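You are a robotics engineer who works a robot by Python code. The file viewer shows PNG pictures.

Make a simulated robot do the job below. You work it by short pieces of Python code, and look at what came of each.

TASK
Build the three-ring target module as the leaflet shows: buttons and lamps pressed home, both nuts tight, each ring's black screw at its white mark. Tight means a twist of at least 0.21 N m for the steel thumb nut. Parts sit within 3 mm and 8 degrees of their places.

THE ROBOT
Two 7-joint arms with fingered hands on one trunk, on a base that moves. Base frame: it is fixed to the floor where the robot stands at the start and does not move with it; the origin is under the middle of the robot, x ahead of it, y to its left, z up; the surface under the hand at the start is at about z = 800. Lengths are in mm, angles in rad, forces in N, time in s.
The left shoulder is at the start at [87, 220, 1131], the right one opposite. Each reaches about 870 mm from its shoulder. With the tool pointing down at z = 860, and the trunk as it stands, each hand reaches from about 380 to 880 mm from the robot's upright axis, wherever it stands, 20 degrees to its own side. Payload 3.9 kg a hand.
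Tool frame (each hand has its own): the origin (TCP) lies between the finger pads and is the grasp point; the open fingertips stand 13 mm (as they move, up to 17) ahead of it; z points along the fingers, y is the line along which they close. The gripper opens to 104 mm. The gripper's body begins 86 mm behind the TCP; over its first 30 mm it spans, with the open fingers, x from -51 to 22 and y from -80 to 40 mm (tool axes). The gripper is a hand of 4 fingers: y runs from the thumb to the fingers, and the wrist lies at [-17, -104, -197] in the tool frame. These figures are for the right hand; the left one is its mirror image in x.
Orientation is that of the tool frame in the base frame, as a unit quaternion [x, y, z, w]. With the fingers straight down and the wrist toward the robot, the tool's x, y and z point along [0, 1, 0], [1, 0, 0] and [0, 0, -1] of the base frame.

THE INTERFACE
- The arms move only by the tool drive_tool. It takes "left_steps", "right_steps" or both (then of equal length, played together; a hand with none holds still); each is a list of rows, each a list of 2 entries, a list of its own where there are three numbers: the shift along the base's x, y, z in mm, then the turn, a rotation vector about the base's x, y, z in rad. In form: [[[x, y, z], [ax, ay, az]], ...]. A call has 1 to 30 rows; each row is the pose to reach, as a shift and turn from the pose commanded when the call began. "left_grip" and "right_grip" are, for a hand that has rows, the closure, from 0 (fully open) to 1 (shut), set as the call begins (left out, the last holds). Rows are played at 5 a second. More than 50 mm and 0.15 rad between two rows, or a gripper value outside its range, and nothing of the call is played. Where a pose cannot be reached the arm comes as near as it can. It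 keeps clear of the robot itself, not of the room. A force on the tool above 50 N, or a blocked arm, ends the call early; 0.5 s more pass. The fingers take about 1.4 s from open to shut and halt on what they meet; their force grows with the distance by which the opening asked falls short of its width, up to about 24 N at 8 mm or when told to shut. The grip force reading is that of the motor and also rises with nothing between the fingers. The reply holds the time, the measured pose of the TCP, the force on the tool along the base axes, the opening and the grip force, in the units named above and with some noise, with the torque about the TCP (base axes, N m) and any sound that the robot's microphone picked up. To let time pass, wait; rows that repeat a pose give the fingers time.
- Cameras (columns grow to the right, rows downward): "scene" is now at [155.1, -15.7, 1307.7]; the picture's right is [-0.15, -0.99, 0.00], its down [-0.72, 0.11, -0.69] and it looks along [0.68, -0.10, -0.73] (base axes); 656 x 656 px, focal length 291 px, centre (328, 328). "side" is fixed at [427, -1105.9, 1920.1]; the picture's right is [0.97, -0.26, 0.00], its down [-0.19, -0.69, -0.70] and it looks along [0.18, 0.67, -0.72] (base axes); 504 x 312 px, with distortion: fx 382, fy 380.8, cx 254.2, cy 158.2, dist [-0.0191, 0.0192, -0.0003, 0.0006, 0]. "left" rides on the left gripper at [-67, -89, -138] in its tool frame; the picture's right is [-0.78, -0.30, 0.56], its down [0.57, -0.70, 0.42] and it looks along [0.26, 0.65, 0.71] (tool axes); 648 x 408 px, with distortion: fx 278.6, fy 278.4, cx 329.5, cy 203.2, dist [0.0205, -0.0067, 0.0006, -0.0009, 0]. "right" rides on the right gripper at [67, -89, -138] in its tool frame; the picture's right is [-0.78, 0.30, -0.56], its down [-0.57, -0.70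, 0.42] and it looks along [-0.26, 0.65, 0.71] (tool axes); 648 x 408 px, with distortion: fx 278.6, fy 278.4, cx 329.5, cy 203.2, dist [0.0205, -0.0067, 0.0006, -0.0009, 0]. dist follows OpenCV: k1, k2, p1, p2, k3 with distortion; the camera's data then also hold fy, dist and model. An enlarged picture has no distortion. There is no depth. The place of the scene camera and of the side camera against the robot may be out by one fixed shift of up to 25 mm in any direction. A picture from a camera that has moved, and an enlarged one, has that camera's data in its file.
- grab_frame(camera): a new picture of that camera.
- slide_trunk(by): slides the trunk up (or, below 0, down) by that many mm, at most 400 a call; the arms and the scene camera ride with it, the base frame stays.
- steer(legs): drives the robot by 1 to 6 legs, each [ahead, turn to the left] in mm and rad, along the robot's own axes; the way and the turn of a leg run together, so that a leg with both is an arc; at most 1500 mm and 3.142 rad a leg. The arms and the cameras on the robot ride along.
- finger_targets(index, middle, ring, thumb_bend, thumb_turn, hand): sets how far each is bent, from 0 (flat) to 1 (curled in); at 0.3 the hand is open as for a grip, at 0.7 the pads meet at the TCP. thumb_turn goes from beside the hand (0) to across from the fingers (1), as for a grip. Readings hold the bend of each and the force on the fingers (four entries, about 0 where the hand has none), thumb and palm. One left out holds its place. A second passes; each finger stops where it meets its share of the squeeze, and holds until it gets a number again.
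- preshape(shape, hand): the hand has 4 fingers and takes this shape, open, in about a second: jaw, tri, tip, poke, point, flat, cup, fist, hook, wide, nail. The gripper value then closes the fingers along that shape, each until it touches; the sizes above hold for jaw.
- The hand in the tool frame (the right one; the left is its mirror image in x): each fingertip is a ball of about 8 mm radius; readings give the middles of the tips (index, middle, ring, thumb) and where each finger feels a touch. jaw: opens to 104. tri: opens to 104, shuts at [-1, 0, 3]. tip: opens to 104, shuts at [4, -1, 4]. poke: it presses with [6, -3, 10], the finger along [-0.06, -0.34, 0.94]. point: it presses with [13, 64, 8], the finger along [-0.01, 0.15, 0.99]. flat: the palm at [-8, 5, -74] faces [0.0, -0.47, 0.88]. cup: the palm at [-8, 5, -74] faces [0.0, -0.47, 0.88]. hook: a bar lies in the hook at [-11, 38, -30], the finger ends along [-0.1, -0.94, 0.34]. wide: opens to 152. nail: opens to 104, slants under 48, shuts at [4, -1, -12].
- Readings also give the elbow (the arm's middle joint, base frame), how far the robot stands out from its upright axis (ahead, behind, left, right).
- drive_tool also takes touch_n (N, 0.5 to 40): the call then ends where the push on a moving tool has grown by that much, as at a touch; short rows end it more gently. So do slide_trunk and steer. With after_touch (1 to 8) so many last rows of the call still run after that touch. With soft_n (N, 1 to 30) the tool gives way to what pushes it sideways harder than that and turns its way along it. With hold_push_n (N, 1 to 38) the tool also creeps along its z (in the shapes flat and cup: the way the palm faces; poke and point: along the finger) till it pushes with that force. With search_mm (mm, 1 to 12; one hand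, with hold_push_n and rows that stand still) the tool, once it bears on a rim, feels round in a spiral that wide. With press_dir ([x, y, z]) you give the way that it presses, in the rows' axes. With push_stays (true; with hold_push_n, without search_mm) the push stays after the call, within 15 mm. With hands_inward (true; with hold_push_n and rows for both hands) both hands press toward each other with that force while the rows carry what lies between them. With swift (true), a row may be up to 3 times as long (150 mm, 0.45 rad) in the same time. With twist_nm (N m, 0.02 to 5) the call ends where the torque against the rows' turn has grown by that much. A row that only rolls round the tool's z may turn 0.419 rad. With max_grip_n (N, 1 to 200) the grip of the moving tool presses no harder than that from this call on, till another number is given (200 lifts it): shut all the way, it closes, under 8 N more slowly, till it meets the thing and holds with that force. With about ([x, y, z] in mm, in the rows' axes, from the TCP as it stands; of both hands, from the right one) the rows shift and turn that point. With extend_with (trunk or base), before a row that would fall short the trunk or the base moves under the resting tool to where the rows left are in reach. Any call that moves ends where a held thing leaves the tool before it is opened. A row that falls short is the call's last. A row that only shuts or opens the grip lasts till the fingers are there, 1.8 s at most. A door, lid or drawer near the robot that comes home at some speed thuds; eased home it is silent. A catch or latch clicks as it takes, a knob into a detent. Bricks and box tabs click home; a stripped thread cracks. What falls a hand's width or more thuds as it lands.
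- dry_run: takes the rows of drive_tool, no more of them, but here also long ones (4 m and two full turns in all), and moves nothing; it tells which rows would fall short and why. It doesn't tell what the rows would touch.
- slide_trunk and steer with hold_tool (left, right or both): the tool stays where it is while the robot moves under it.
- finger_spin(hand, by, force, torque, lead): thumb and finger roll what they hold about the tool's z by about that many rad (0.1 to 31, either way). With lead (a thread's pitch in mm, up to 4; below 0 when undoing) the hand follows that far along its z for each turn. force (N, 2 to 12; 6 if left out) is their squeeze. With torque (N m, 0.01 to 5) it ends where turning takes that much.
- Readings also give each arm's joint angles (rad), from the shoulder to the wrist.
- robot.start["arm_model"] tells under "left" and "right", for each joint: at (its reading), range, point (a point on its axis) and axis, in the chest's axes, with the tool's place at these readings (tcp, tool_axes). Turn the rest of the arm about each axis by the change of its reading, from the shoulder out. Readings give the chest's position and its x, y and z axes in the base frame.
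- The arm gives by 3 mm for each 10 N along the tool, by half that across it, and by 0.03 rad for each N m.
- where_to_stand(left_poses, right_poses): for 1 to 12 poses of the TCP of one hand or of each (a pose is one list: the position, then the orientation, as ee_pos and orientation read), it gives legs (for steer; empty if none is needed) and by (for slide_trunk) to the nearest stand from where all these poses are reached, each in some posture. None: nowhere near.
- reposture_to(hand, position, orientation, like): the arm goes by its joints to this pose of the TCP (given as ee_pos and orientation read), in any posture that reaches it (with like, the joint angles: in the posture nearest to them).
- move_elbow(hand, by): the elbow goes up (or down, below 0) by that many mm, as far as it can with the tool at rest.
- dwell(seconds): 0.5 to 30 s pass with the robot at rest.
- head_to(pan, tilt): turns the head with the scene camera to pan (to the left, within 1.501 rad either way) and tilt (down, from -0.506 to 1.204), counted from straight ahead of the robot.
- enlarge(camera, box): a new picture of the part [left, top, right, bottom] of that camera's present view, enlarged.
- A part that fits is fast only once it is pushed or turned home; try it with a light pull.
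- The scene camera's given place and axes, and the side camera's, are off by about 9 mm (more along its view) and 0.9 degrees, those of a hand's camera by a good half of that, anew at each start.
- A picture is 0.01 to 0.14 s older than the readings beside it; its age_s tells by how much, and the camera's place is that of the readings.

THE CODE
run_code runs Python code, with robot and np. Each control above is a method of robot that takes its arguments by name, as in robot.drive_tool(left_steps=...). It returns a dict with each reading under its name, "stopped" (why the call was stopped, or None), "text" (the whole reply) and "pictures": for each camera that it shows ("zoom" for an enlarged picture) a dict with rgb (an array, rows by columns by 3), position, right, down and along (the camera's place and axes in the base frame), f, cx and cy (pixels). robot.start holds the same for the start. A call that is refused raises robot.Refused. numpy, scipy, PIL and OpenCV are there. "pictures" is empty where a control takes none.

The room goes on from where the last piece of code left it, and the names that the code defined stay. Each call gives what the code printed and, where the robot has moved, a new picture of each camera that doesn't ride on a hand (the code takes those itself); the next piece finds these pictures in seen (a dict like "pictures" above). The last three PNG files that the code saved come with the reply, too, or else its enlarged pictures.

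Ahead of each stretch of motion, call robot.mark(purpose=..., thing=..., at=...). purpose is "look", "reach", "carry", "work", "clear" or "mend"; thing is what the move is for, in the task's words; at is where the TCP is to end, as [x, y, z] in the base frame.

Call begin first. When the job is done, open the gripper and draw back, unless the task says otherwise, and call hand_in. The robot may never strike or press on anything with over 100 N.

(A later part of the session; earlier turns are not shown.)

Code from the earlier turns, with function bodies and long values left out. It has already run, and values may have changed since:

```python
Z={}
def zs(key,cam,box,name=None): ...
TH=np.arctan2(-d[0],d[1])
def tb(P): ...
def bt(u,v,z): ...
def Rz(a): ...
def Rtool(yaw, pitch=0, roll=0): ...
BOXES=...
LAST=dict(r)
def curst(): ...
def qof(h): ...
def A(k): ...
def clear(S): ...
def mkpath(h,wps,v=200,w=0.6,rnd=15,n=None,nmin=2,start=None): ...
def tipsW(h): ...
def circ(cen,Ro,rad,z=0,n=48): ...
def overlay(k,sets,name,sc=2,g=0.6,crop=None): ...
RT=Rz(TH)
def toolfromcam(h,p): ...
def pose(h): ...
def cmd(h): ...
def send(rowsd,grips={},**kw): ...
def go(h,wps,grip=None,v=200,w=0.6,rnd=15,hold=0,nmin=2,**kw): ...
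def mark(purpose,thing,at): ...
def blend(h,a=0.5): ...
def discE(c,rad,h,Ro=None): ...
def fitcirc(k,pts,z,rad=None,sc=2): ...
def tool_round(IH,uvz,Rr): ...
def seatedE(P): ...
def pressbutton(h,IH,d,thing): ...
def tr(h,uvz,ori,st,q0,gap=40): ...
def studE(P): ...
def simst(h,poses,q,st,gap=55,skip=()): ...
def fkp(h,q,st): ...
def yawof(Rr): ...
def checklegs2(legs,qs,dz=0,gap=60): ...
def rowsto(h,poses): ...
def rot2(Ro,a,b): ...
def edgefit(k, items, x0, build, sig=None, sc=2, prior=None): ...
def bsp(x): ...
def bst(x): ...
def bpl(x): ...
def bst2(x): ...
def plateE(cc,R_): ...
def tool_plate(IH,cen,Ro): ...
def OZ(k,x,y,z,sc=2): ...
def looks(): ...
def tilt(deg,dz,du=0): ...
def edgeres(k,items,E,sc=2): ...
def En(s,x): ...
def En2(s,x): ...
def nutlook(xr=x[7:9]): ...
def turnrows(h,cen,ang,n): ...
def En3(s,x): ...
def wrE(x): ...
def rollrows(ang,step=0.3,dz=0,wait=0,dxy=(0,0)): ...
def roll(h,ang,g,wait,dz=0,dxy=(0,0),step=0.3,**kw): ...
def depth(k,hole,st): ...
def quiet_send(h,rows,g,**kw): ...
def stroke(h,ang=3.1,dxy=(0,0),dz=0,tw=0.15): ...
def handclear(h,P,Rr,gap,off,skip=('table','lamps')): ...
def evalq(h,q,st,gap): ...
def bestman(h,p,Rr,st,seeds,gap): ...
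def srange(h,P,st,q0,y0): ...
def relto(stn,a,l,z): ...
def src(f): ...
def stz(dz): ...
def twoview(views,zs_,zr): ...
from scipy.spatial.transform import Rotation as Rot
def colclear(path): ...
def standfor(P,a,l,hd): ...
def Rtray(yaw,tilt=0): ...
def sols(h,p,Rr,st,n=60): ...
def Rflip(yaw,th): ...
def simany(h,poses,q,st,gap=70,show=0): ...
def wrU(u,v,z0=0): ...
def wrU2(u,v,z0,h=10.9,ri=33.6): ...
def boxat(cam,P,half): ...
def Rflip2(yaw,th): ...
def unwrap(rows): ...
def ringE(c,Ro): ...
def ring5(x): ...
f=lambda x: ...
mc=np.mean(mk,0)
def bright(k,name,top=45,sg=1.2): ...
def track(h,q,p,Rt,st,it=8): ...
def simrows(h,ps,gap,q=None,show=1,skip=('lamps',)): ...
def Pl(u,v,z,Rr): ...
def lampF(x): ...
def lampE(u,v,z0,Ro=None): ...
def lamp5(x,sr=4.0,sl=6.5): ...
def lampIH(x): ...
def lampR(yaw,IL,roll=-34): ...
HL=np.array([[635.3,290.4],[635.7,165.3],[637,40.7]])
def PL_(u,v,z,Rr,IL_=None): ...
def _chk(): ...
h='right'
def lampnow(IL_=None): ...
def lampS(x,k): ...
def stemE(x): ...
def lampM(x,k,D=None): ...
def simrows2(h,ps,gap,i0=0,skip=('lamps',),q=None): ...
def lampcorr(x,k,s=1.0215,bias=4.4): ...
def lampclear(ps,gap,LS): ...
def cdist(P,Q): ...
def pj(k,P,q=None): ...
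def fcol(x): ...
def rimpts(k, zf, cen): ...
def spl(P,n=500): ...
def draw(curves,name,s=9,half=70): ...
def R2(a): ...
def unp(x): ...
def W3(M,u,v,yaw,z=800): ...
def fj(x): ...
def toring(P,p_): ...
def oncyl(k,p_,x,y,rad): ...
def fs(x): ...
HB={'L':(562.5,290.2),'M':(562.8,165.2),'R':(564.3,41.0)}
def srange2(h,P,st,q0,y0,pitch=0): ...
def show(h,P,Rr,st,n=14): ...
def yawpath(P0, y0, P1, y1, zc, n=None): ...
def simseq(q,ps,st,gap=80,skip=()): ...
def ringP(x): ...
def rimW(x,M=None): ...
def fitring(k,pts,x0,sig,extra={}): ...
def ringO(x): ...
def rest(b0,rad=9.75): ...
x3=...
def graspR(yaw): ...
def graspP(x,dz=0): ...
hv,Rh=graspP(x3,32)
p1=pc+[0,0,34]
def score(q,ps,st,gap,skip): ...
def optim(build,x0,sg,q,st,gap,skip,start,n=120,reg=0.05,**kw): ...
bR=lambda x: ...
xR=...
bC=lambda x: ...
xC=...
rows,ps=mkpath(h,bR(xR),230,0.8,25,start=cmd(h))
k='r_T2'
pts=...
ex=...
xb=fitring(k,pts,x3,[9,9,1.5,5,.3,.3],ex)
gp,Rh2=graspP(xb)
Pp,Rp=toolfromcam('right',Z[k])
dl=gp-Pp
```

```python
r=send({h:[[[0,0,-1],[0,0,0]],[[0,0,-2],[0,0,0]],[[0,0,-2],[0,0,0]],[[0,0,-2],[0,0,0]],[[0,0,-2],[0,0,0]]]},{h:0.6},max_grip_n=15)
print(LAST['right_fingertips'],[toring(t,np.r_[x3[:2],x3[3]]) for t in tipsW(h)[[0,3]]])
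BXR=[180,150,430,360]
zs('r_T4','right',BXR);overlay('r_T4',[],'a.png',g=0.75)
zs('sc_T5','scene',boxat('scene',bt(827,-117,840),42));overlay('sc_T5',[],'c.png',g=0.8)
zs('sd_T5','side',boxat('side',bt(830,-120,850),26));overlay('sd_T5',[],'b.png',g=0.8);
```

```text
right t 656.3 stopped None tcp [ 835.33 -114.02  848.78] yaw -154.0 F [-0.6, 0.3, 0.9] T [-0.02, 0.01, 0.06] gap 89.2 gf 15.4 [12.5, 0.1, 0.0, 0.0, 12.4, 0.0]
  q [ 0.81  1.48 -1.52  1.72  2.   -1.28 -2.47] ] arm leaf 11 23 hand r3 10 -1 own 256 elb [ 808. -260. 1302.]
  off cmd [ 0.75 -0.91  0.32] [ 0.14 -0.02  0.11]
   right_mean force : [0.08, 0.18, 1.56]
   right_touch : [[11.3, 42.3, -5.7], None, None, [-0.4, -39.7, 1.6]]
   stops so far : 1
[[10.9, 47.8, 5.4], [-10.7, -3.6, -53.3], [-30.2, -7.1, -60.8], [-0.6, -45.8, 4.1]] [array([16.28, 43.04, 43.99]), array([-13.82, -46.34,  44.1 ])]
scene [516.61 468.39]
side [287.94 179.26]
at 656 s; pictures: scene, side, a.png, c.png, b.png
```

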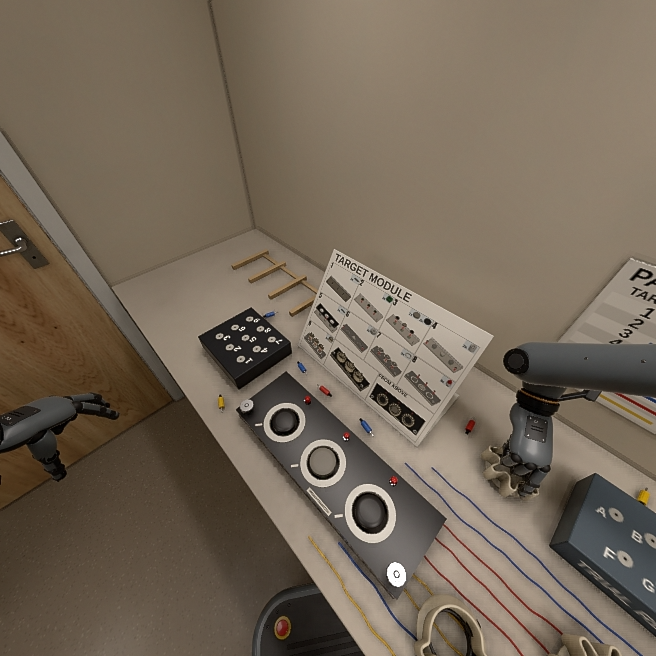

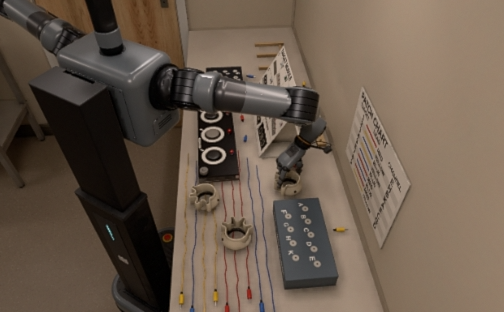

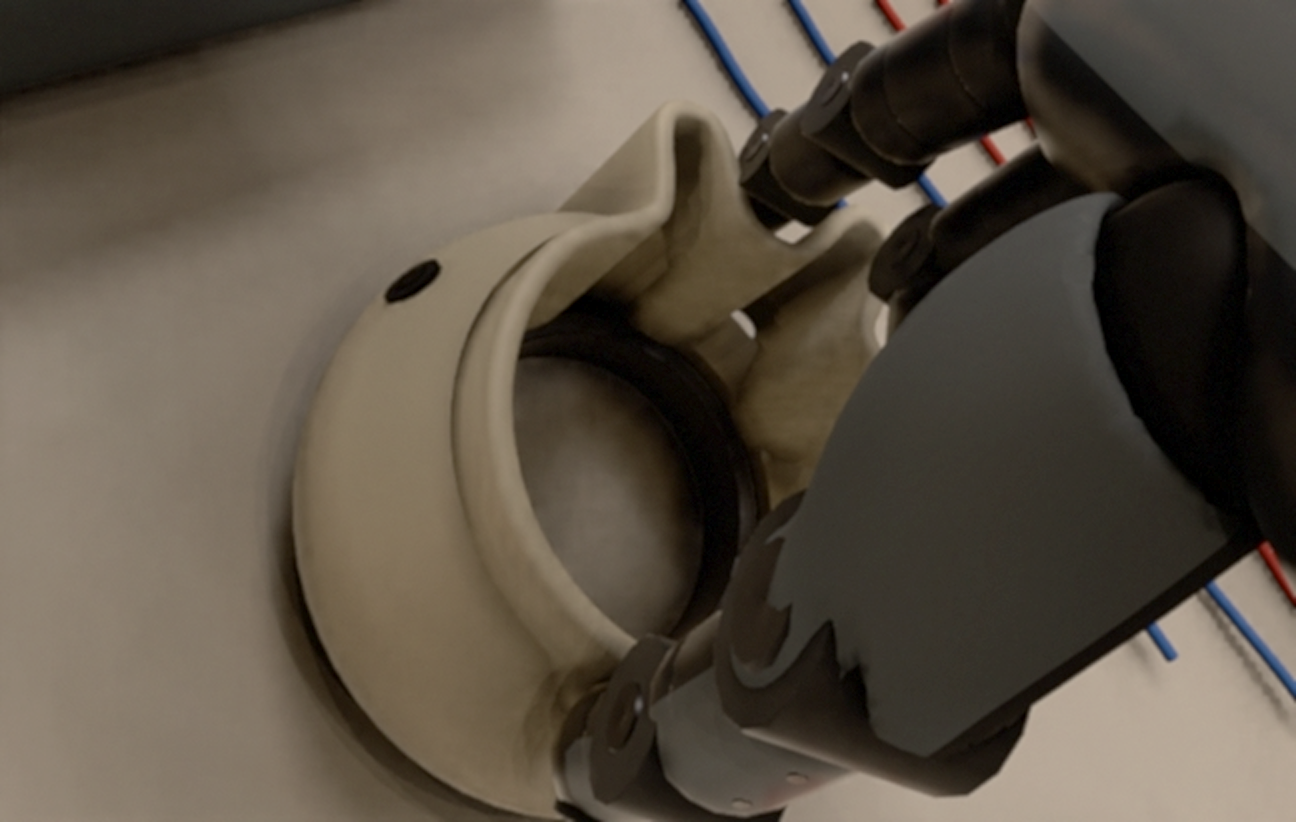

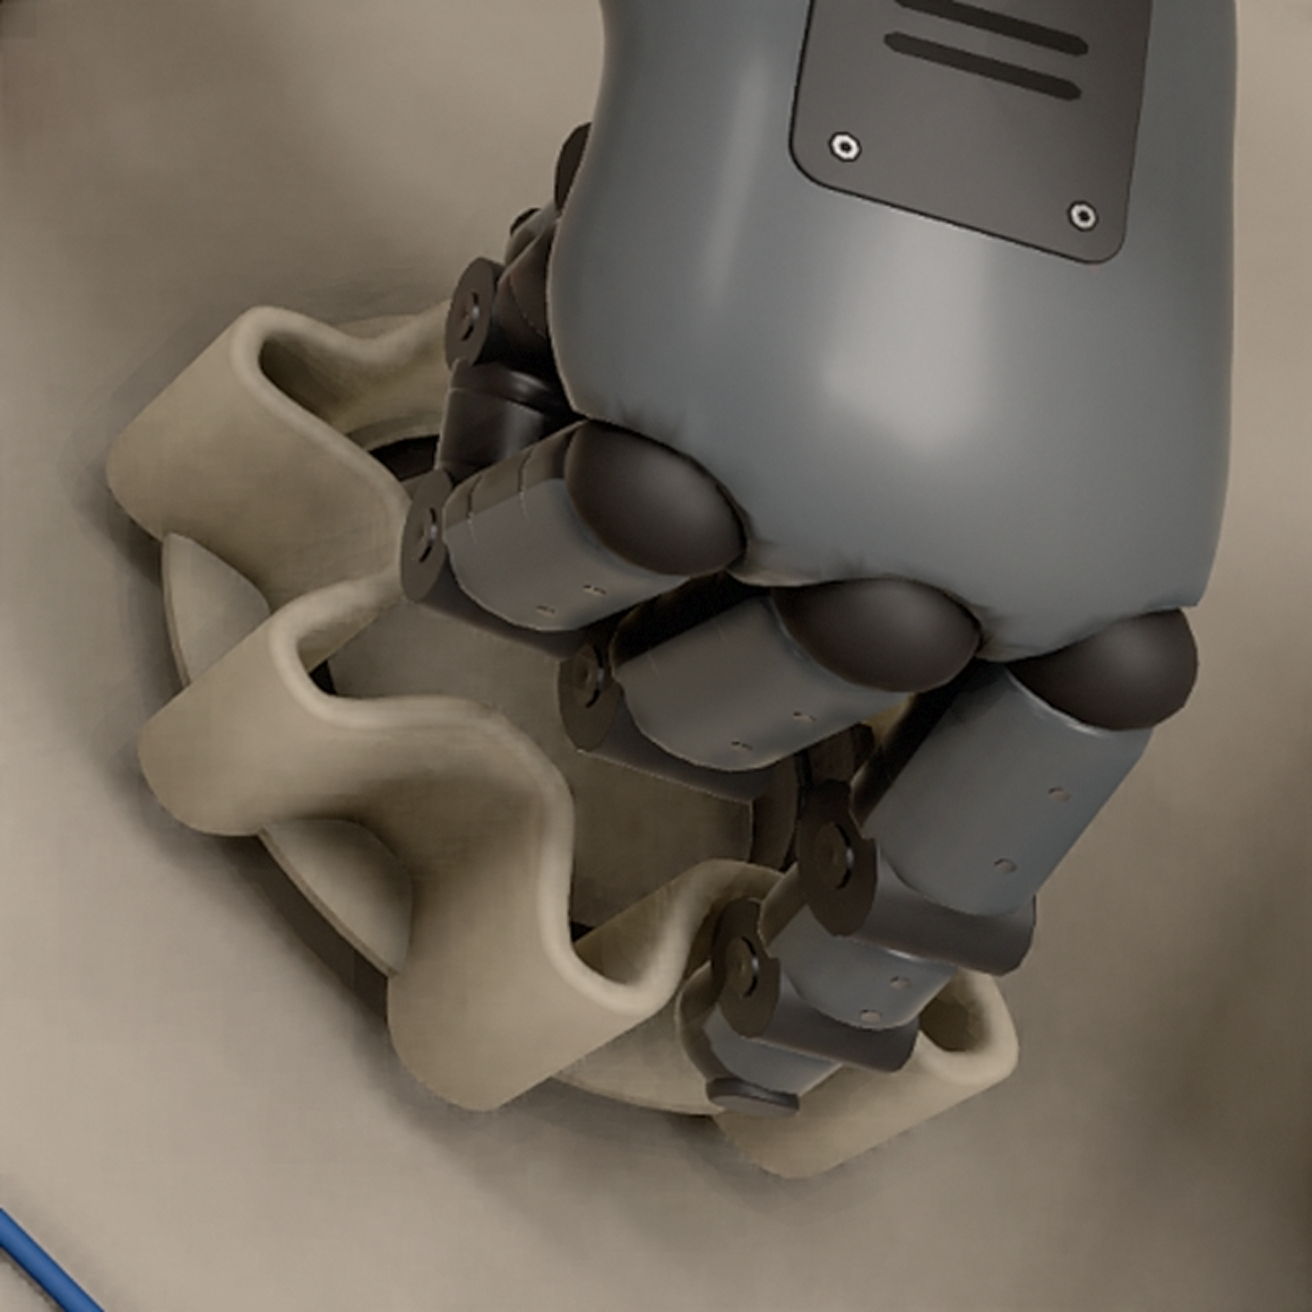

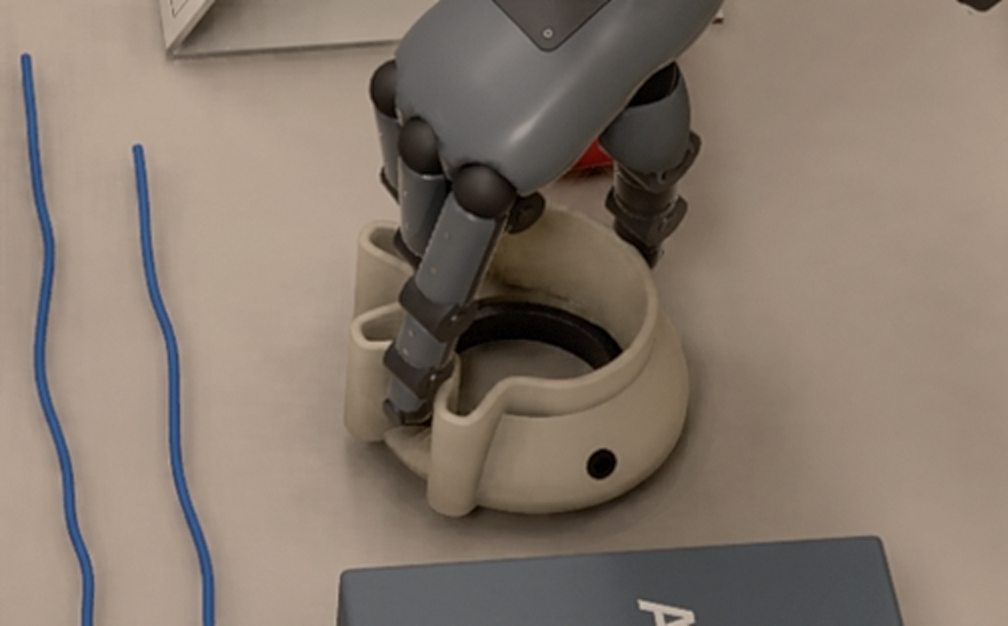

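```python
k='r_T4'
ptsA=[(625,650),(575,610),(530,550),(505,470),(500,390),(512,320),(540,265),(580,232),(630,222),(660,208),(667,165),(665,125),(688,108),(714,130),(728,180),(752,225),(790,250),(825,235),(858,214)]
exA=dict(screw=(412,280),bot=[(525,357),(580,362),(640,393),(685,450),(703,520),(697,580),(678,622)])
xg=fitring(k,ptsA,xb,[9,9,9,5,5,5],exA)
mark('carry','target ring',cmd(h)[0]+[0,0,45])
r=go(h,[(cmd(h)[0]+[0,0,45],None)],v=80)
zs('r_T5','right',BXR)
def ringIH(x,k): 
    Pp,Rp=toolfromcam('right',Z[k]);c_,Ro_=ringP(x);return Rp.T@(c_-Pp),Rp.T@Ro_
def ringx(IH_,Pp,Rp):
    c_=Pp+Rp@IH_[0];Ro_=Rp@IH_[1];a=tb(Ro_[:,2]);e=tb(Ro_[:,0]);return np.r_[tb(c_),np.degrees(np.arctan2(e[1],e[0])),-np.degrees(np.arcsin(a[1])),np.degrees(np.arcsin(a[0]))]
IR=ringIH(xg,'r_T4');print(IR[0])
overlay('r_T5',[ringO(ringx(IR,*toolfromcam('right',Z['r_T5'])))],'a.png',g=0.75)
zs('sd_T6','side',boxat('side',bt(830,-120,890),26));overlay('sd_T6',[],'b.png',g=0.8);print(LAST['right_fingertips'])
```

```text
rms px 2.6 [ 841.43 -117.24  802.    143.11    0.17    0.09]
right t 657.7 stopped None tcp [ 835.62 -114.14  893.74] yaw -154.0 F [-0.1, -0.1, -0.8] T [0.0, 0.01, 0.01] gap 89.5 gf 14.8 [12.5, 0.0, 0.0, 0.0, 12.3, 0.1]
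  q [ 0.84  1.58 -1.48  1.83  2.03 -1.34 -2.44] ] arm leaf 11 38 hand r3 10 43 own 260 elb [ 803. -276. 1329.]
  off cmd [ 1.04 -1.03  0.27] [ 0.16 -0.06  0.11]
   right_touch : [[10.9, 41.4, -5.6], None, None, [-0.3, -40.7, 0.8]]
   stops so far : 1
[ 5.6  -4.65 46.72]
side [288.66 172.08]
[[10.9, 47.8, 5.4], [-11.2, -1.7, -56.8], [-30.2, -4.8, -64.4], [-0.6, -45.8, 4.1]]
at 658 s; pictures: scene, side, a.png, b.png
```

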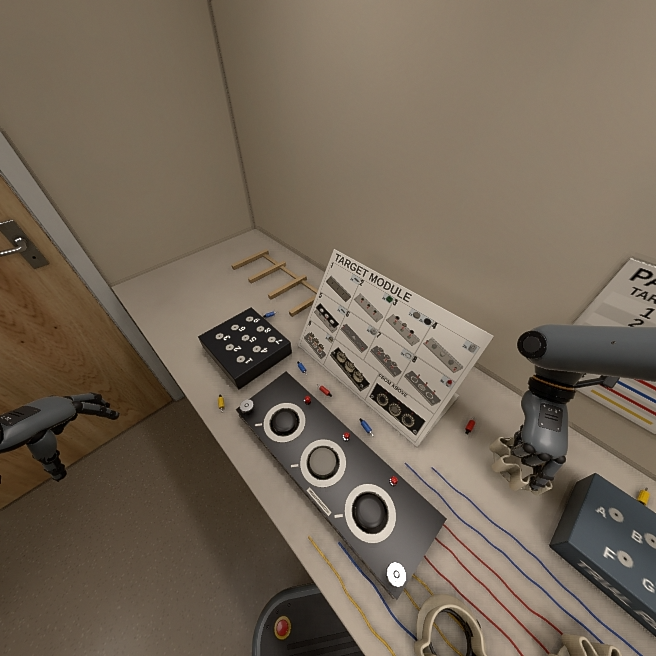

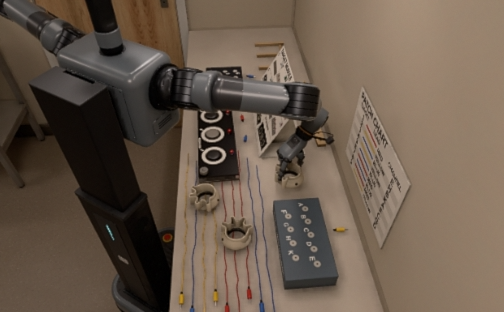

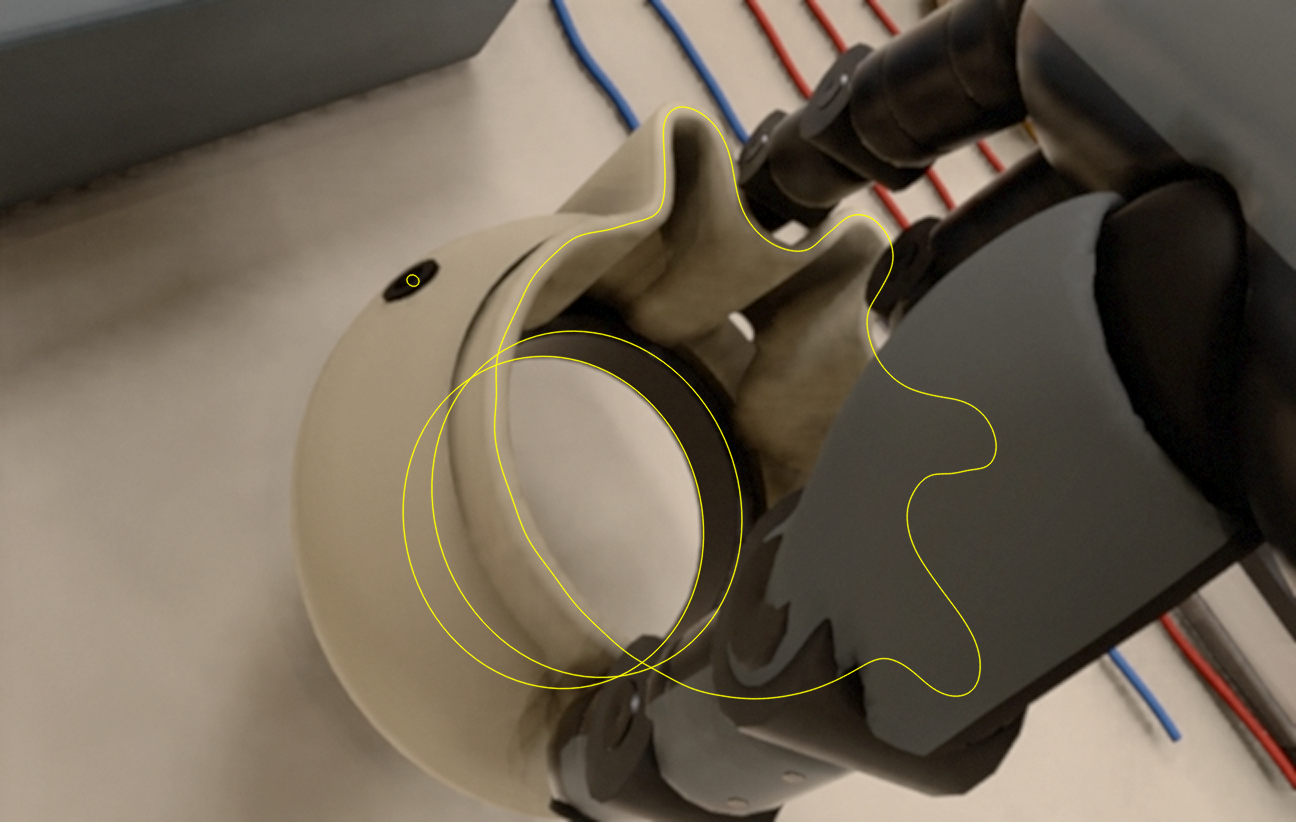

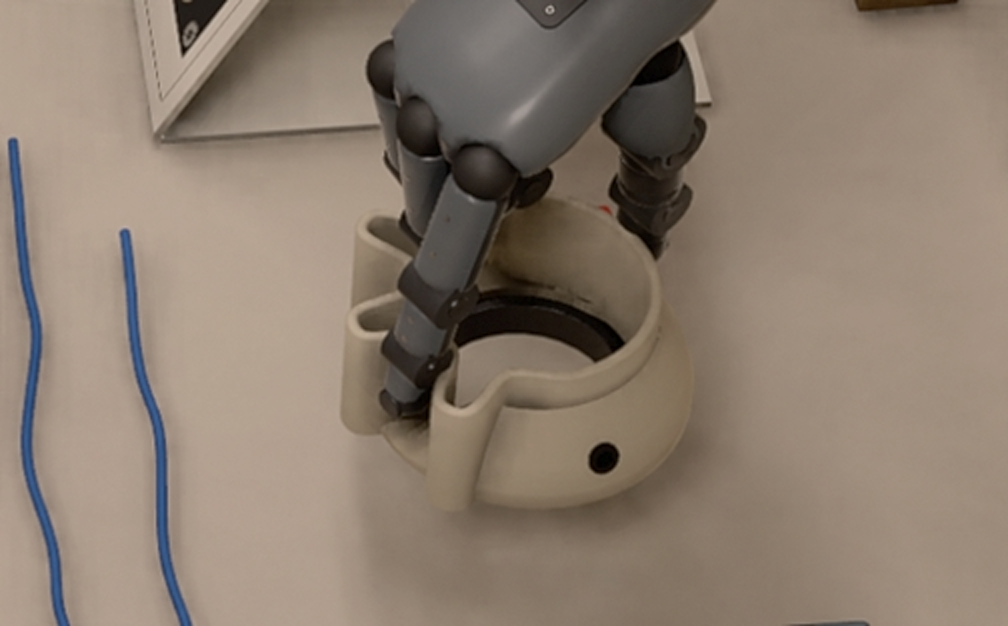

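```python
def scaled(x,k,s):
    cam=tb(np.array(A(k)['position']));y=np.array(x,float);y[:3]=cam+(y[:3]-cam)*s;return y
xg2=scaled(xg,'r_T4',1.011);xg2[4:]=0;IR=ringIH(xg2,'r_T4');print(xg2,IR[0])
YF=-3.3
def placeP(uv,z,IH_,yaw=None):
    Rr=Rz(TH+np.radians(YF if yaw is None else yaw))@IH_[1].T;return bt(*uv,z)-Rr@IH_[0],Rr
pH,RLf=placeP(HB['L'],856,IR)
x=xC
wc=[(bt(x[0],x[1],932),Rtool(x[2],x[3],x[4])),(bt(x[5],60,948),Rtool(x[6],x[7],x[8])),(bt(570,250,935),Rtool(x[9],x[10]/2,0)),(pH,RLf)]
rows,ps=mkpath(h,wc,200,0.75,25,start=cmd(h));sc_,info,q_end=score(qof(h),ps,curst(),77,('r3',));print(len(rows),info,q_end)
def ringlow(ps,IH_):
    o=[]
    for p_,R_ in ps:
        c_=p_+R_@IH_[0];Ro_=R_@IH_[1];P=np.vstack([circ(c_,Ro_,34,0,24),circ(c_,Ro_,59,10,24),circ(c_,Ro_,59,55,24)]);D=clear(np.c_[P,np.zeros(len(P))])
        for k_ in SKIPR: D.pop(k_,None)
        Pb=tb(P);D['lamp']=np.array([np.linalg.norm(np.c_[Pb[:,:2]-L,np.maximum(Pb[:,2]-851,0)],axis=1).min()-8 for L in HL])
        k_=min(D,key=lambda k_:D[k_].min());o.append((round(D[k_].min()),k_))
    return o
SKIPR=('r3','lamps');rl=ringlow(ps,IR);print(rl)
dr=robot.dry_run(right_steps=rows)['text'];print(dr[:80])
if info['e']<2 and info['c']>20 and min(rl[:-2])[0]>12 and 'every row is in reach' in dr:
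    mark('carry','target ring',pH);r=send({h:rows})
    BOXES.pop('r3')
    zs('r_T6','right',[150,120,430,390]);overlay('r_T6',[ringO(ringx(ringIH(xg,'r_T4'),*toolfromcam('right',Z['r_T6']))),list(ringE(bt(*HB['L'],842.5),RT).values())[:4]],'a.png',g=0.6)
    zs('sc_T6','scene',boxat('scene',bt(555,295,860),36));overlay('sc_T6',[],'b.png',g=0.7)
    zs('l_T6','left',[470,0,648,110]);overlay('l_T6',[],'c.png',g=0.6)
```

```text
[ 840.29 -117.06  799.96  143.11    0.      0.  ] [ 4.94 -3.73 48.78]
23 {'dq': np.float64(0.25), 'sum': np.float64(9.6), 'm': np.float64(0.28), 'c': 43, 'own': 155, 'e': np.float64(0.0)} [ 0.77  0.6  -1.42  1.89  0.17 -1.32  1.53]
[(51, 'table'), (62, 'table'), (73, 'leaf'), (57, 'leaf'), (45, 'leaf'), (41, 'lamp'), (37, 'lamp'), (37, 'lamp'), (42, 'lamp'), (43, 'lamp'), (37, 'lamp'), (34, 'lamp'), (31, 'lamp'), (33, 'lamp'), (35, 'btn'), (34, 'btn'), (33, 'btn'), (32, 'btn'), (28, 'btn'), (21, 'btn'), (14, 'btn'), (8, 'btn'), (5, 'btn')]
every row is in reach
right fingertips at the last pose, as now bent (base frame
right t 662.7 stopped None tcp [569.06 290.07 904.25] yaw 59.7 F [-0.7, 0.4, -0.9] T [-0.01, 0.01, -0.02] gap 89.5 gf 15.0 [12.1, 0.0, 0.0, 0.0, 12.0, 0.0]
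  q [ 0.78  0.61 -1.43  1.9   0.17 -1.31  1.54] rm leaf 4 162 hand btn 10 60 own 156 elb [ 741.  -85. 1144.]
  off cmd [ 0.75 -0.33 -0.57] [ 0.05 -0.02  0.11]
   right_touch : [[10.6, 41.9, -4.7], None, None, [-0.1, -41.5, 0.6]]
   stops so far : 1
scene [284.02 418.39]
at 663 s; pictures: scene, side, a.png, b.png, c.png
```

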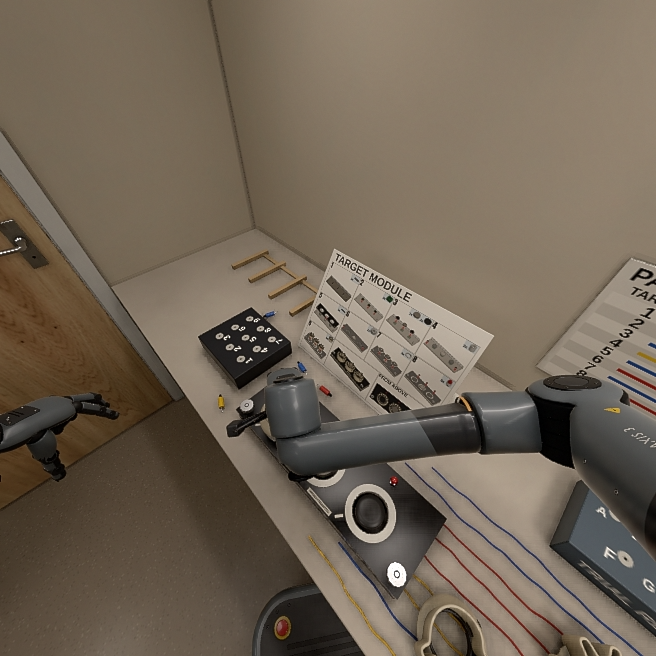

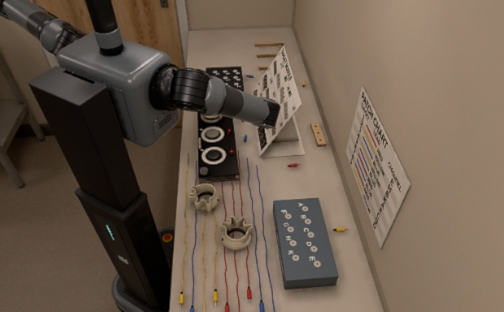

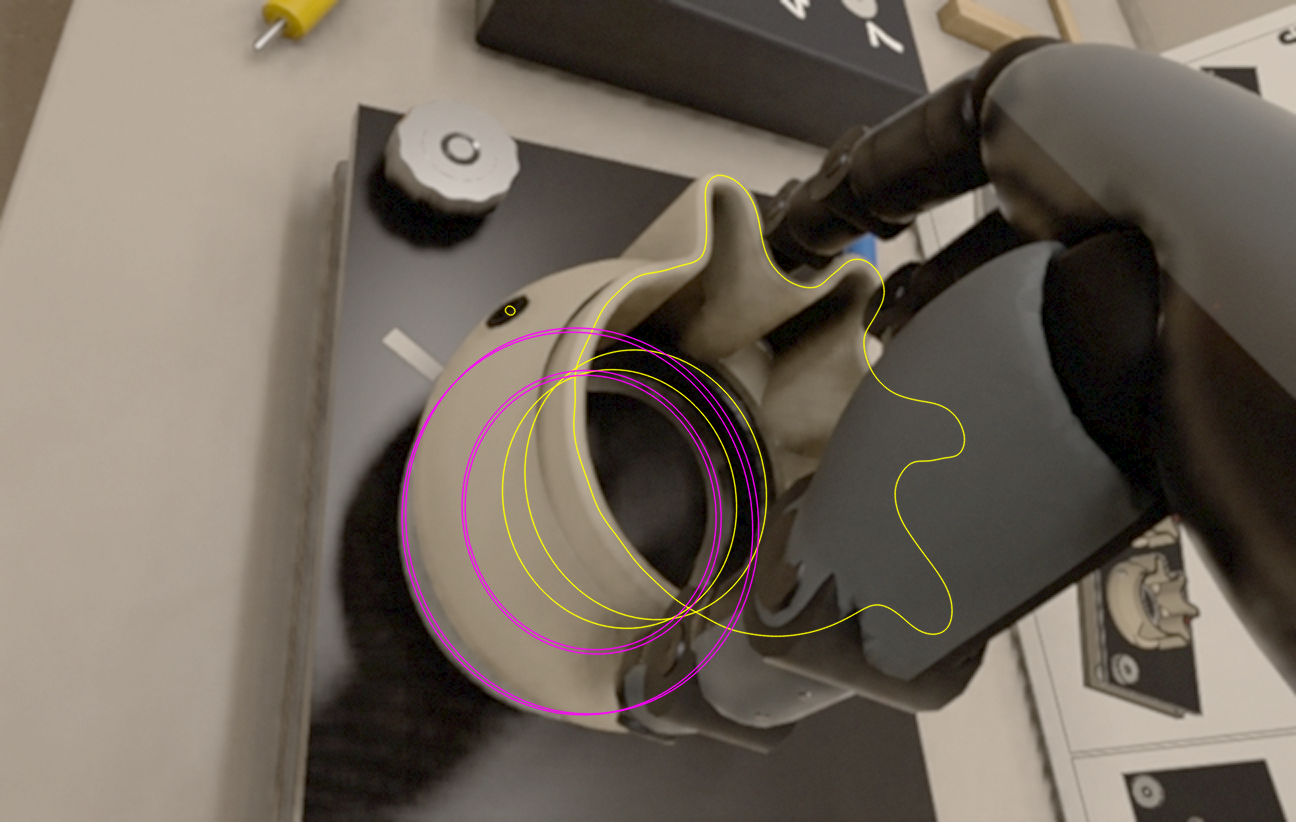

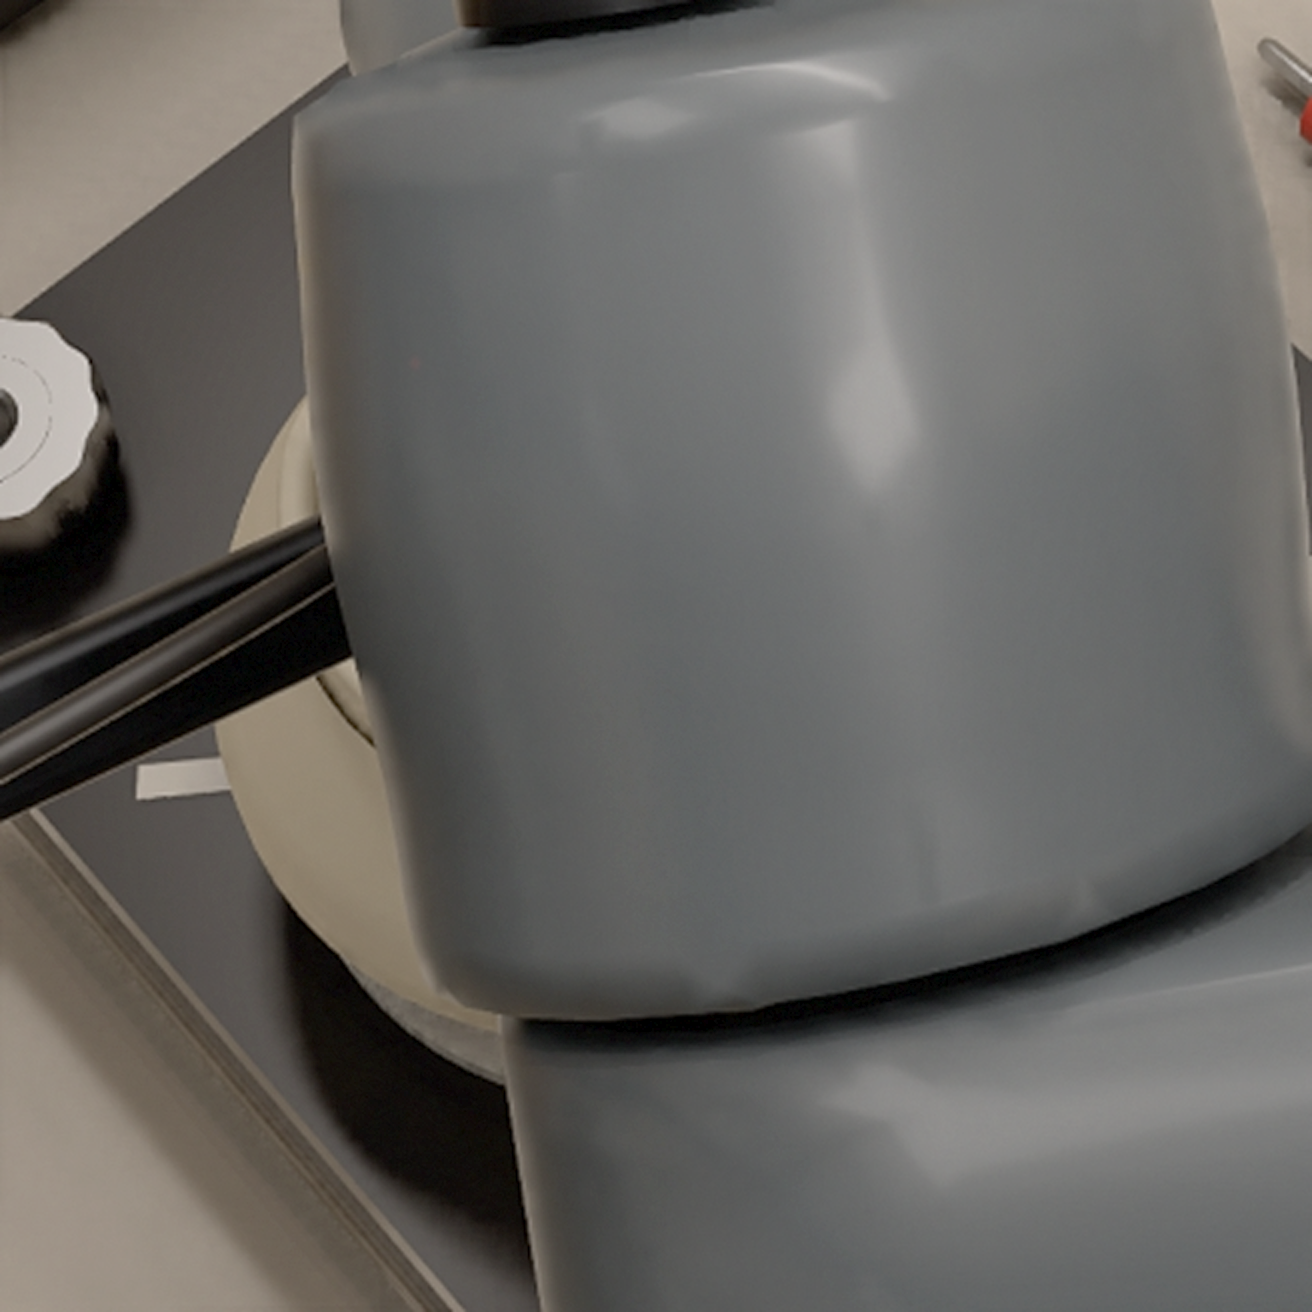

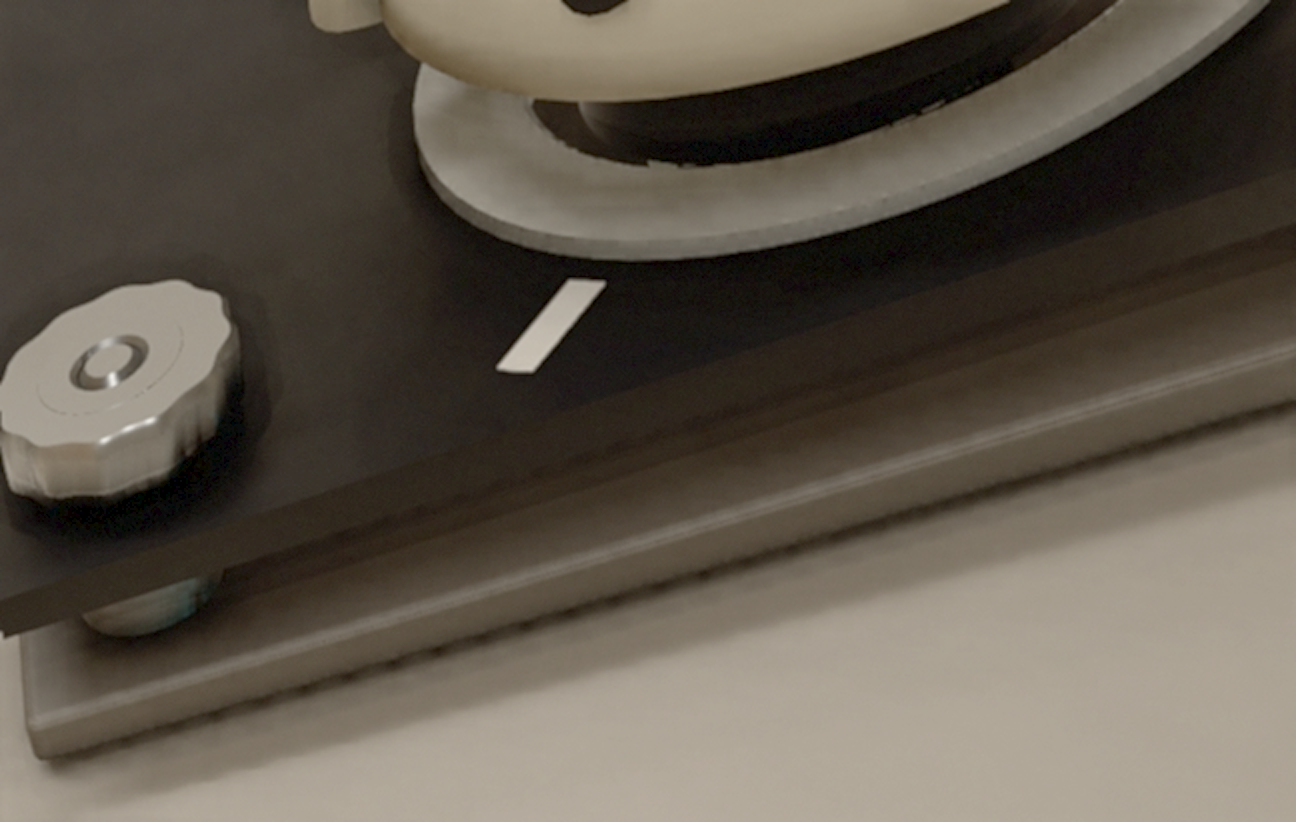

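```python
zs('r_T7','right',[165,165,385,365]);overlay('r_T7',[],'a.png',g=0.5)
zs('r_T8','right',[265,215,345,325]);bright('r_T8','b.png',top=20)
print(mc)
```

```text
[-45.39  36.96   0.  ]
at 663 s; pictures: a.png, b.png
```

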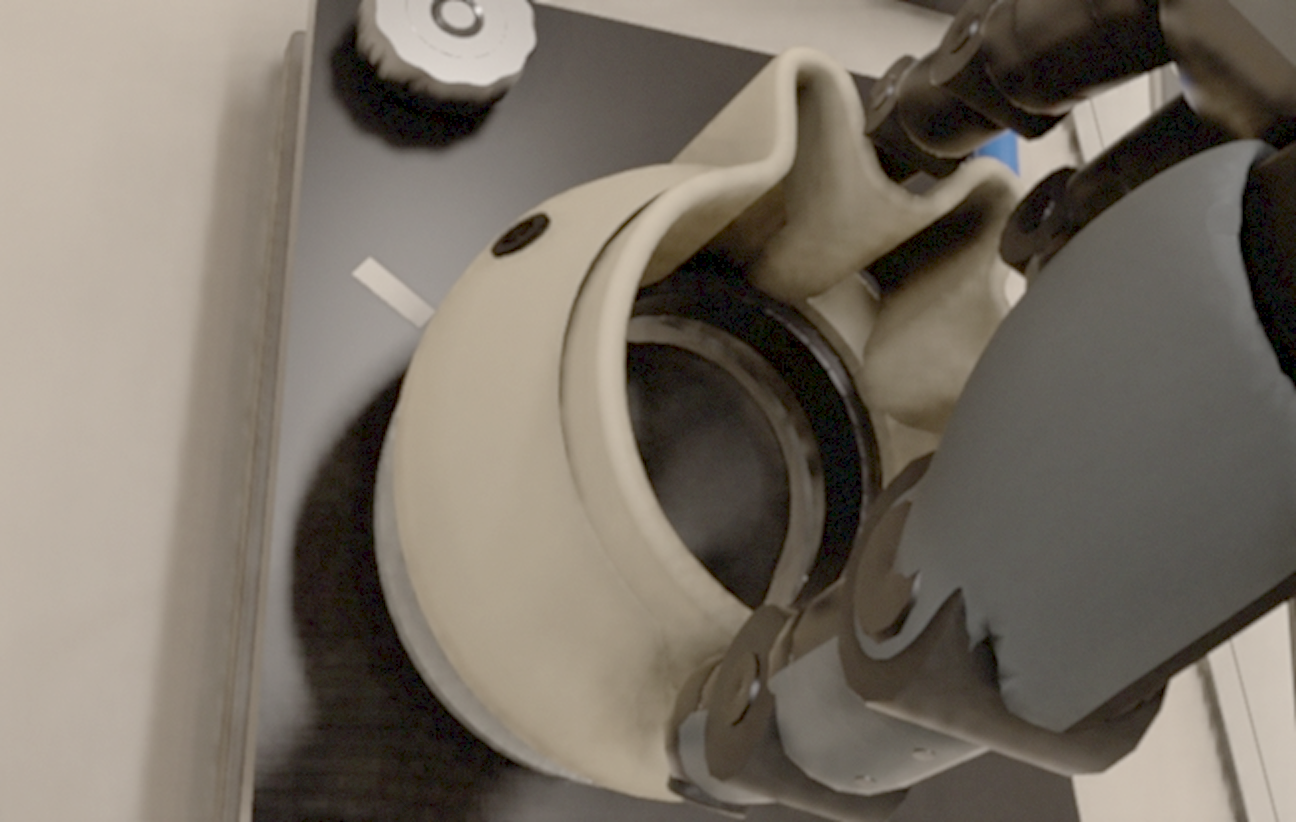

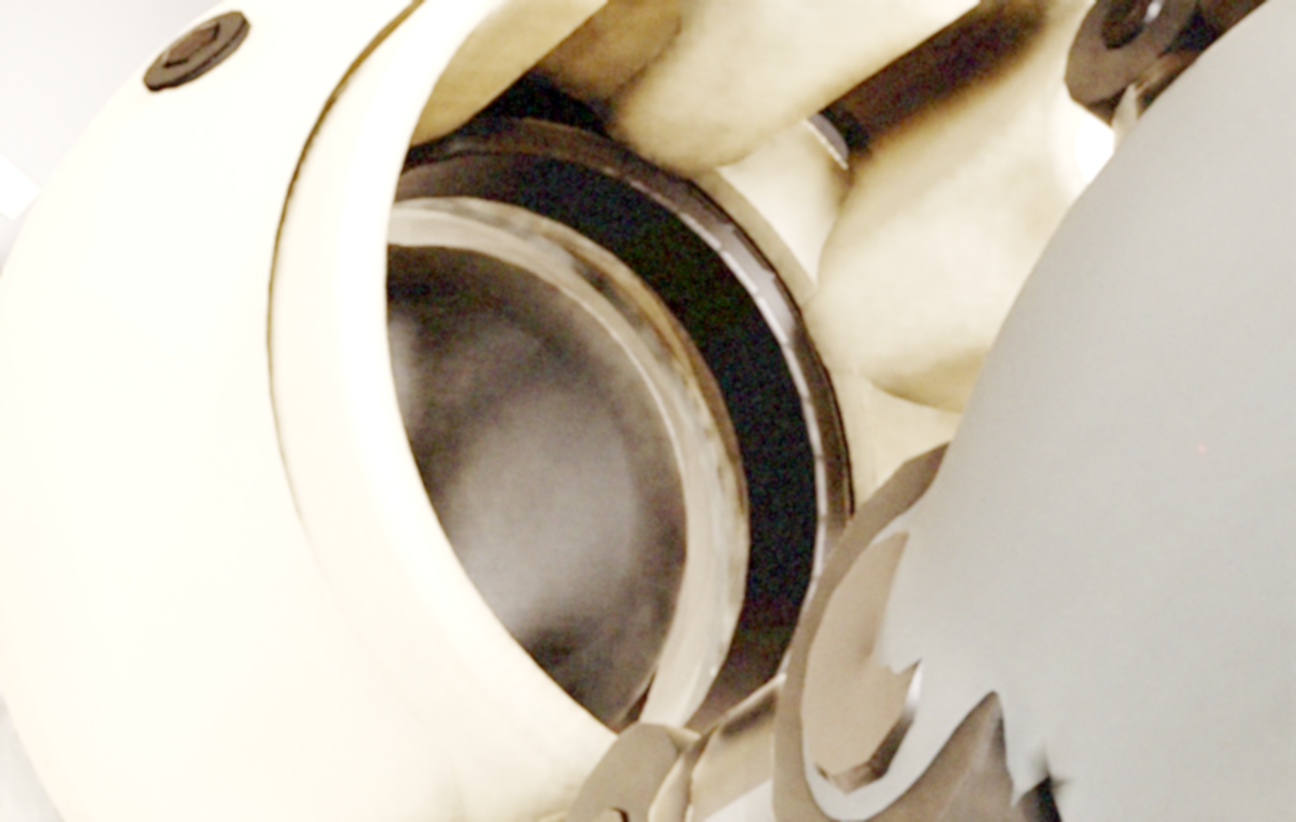

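```python
k='r_T7'
pts=[(735,612),(680,562),(635,490),(613,410),(612,330),(630,262),(665,208),(715,180),(760,175),(785,155),(790,110),(787,72),(808,55),(838,75),(855,120),(875,165),(915,200),(950,192),(988,165)]
ex=dict(screw=(520,236),bot=[(635,317),(690,319),(745,348),(795,405),(822,475),(824,540),(805,595)],top=[(720,292),(775,318),(825,368),(855,425),(866,490)])
x0=ringx(ringIH(xg,'r_T4'),*toolfromcam('right',Z[k]))
xr=fitring(k,pts,x0,[9,9,9,5,3,3],ex);print('pred',x0,'scaled',scaled(xr,k,1.011))
wp=[(395,412),(380,460),(373,510),(380,570),(405,645),(450,710),(510,757),(575,781)]
def holeM(x):
    c_=bt(x[0],x[1],x[2]);e=bt(mc[0],mc[1],0)/np.hypot(*mc[:2]);n=np.cross([0,0,1],e)
    return dict(ob=circ(c_,RT,47,0,96),ml=np.array([c_+e*45+n*2,c_+e*70+n*2]),mr=np.array([c_+e*45-n*2,c_+e*70-n*2]),me=np.array([c_+e*MEND+n*4,c_+e*MEND-n*4]),btn=circ(c_,RT,27,8,96))
# length of the mark from the scene picture of the empty plate
print([OZ('l_T6',*p_,839.5) for p_ in ((568,279),(606,281),(497,370),(534,374))]);cl=tb(fitcirc('l_T6',[(415,110),(422,160),(470,210),(560,237),(680,240),(820,218),(980,165),(1130,85),(1230,15)],842.5,47))
MEND=np.linalg.norm((OZ('l_T6',497,370,839.5)+OZ('l_T6',534,374,839.5))[:2]/2-cl[:2]);d_=(OZ('l_T6',497,370,839.5)+OZ('l_T6',534,374,839.5))[:2]/2-cl[:2];print(MEND,np.degrees(np.arctan2(d_[1],d_[0])))
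for nm,it_ in (('ring',[('ob',wp)]),('mark',[('ml',[(352,273),(417,327)]),('mr',[(370,256),(435,309)]),('me',[(352,273),(370,256)])])):
    print(nm,edgefit(k,it_,HB['L'],lambda x:holeM([x[0],x[1],839.5])))
xw=edgefit(k,[('ob',wp),('ml',[(352,273),(417,327)]),('mr',[(370,256),(435,309)]),('me',[(352,273),(370,256)])],[*HB['L'],839.5],holeM,sig=[9,9,1]);print(xw)
print('button',edgefit(k,[('btn',[(632,343),(690,350),(740,380),(775,430),(790,490),(785,555)])],HB['L'],lambda x:holeM([x[0],x[1],839.5])))
overlay(k,[ringO(xr),list(holeM(xw).values())],'a.png',g=0.5);print(tb(np.array(A(k)['position'])))
```

```text
rms px 2.5 [560.6  287.98 858.68  -3.39  -0.85   0.64]
pred [562.22 289.42 857.47  -3.19  -0.04  -0.18] scaled [561.63 288.45 856.65  -3.39  -0.85   0.64]
[array([525.38, 322.93, 839.5 ]), array([522.38, 319.21, 839.5 ]), array([512.79, 332.39, 839.5 ]), array([509.63, 328.7 , 839.5 ])]
circle [562.68 289.05 842.5 ] free r 46.7 rms 0.20
66.11112237390306 141.11868804503973
rms px 0.71
ring [561.96 289.22]
rms px 1.47
mark [562.31 290.04]
rms px 1.33
[561.49 288.99 841.94]
rms px 1.36
button [563.51 290.17]
[ 466.97  245.24 1043.1 ]
at 663 s; pictures: a.png
```

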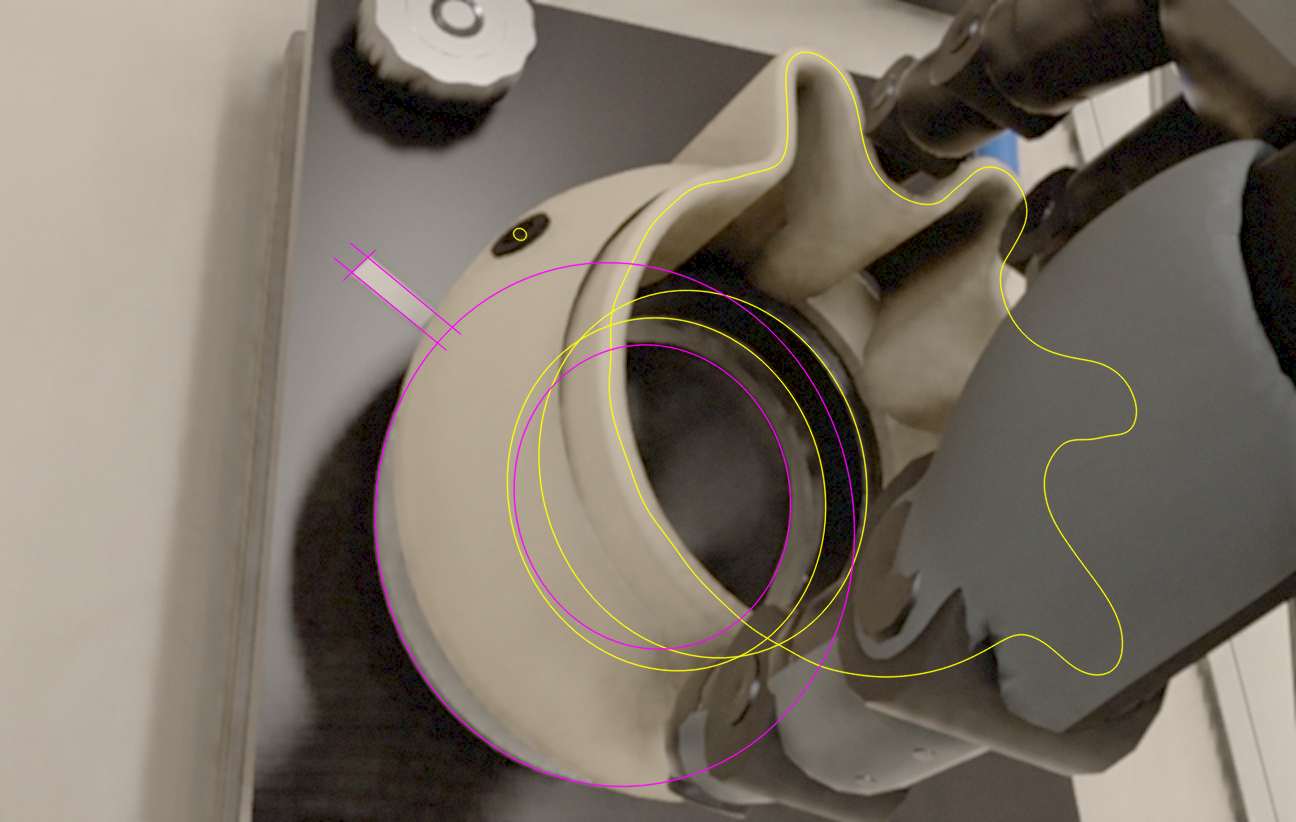

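```python
d_=bt(0.6,0.8,0)
mark('carry','target ring',cmd(h)[0]+d_+[0,0,-26])
z0_=cmd(h)[0][2]
rows=[[list(d_*a+[0,0,-z]),[0,0,0]] for a,z in((0.7,3),(1,7),(1,11),(1,14),(1,17),(1,20),(1,23),(1,25.5),(1,28),(1,30))]
r=send({h:rows},touch_n=3)
print('went down',z0_-pose(h)[0][2])
zs('l_T9','left',[470,0,648,110]);overlay('l_T9',[],'a.png',g=0.6)
zs('r_T9','right',[165,165,385,365]);overlay('r_T9',[],'b.png',g=0.5);
```

```text
right t 664.3 stopped stopped in row 6 (right hand): the force on the tool changed by as much as was asked; the commanded pose now lies on the row's line, as far along as the tool got tcp [569.53 292.09 892.86] yaw 59.5 F [0.3, -0.3, -1.1] T [-0.01, 0.01, -0.02] gap 89.5 gf 15.2 [12.4, 0.1, 0.0, 0.0, 12.1, 0.0]
  q [ 0.77  0.59 -1.44  1.86  0.15 -1.29  1.55] rm btn 15 150 hand btn 10 47 own 155 elb [ 737.  -85. 1138.]
   right_touch : [[12.2, 42.9, -4.8], None, None, [0.3, -41.4, 2.0]]
   stops so far : 1
went down 11.957651764213097
at 664 s; pictures: scene, side, a.png, b.png
```

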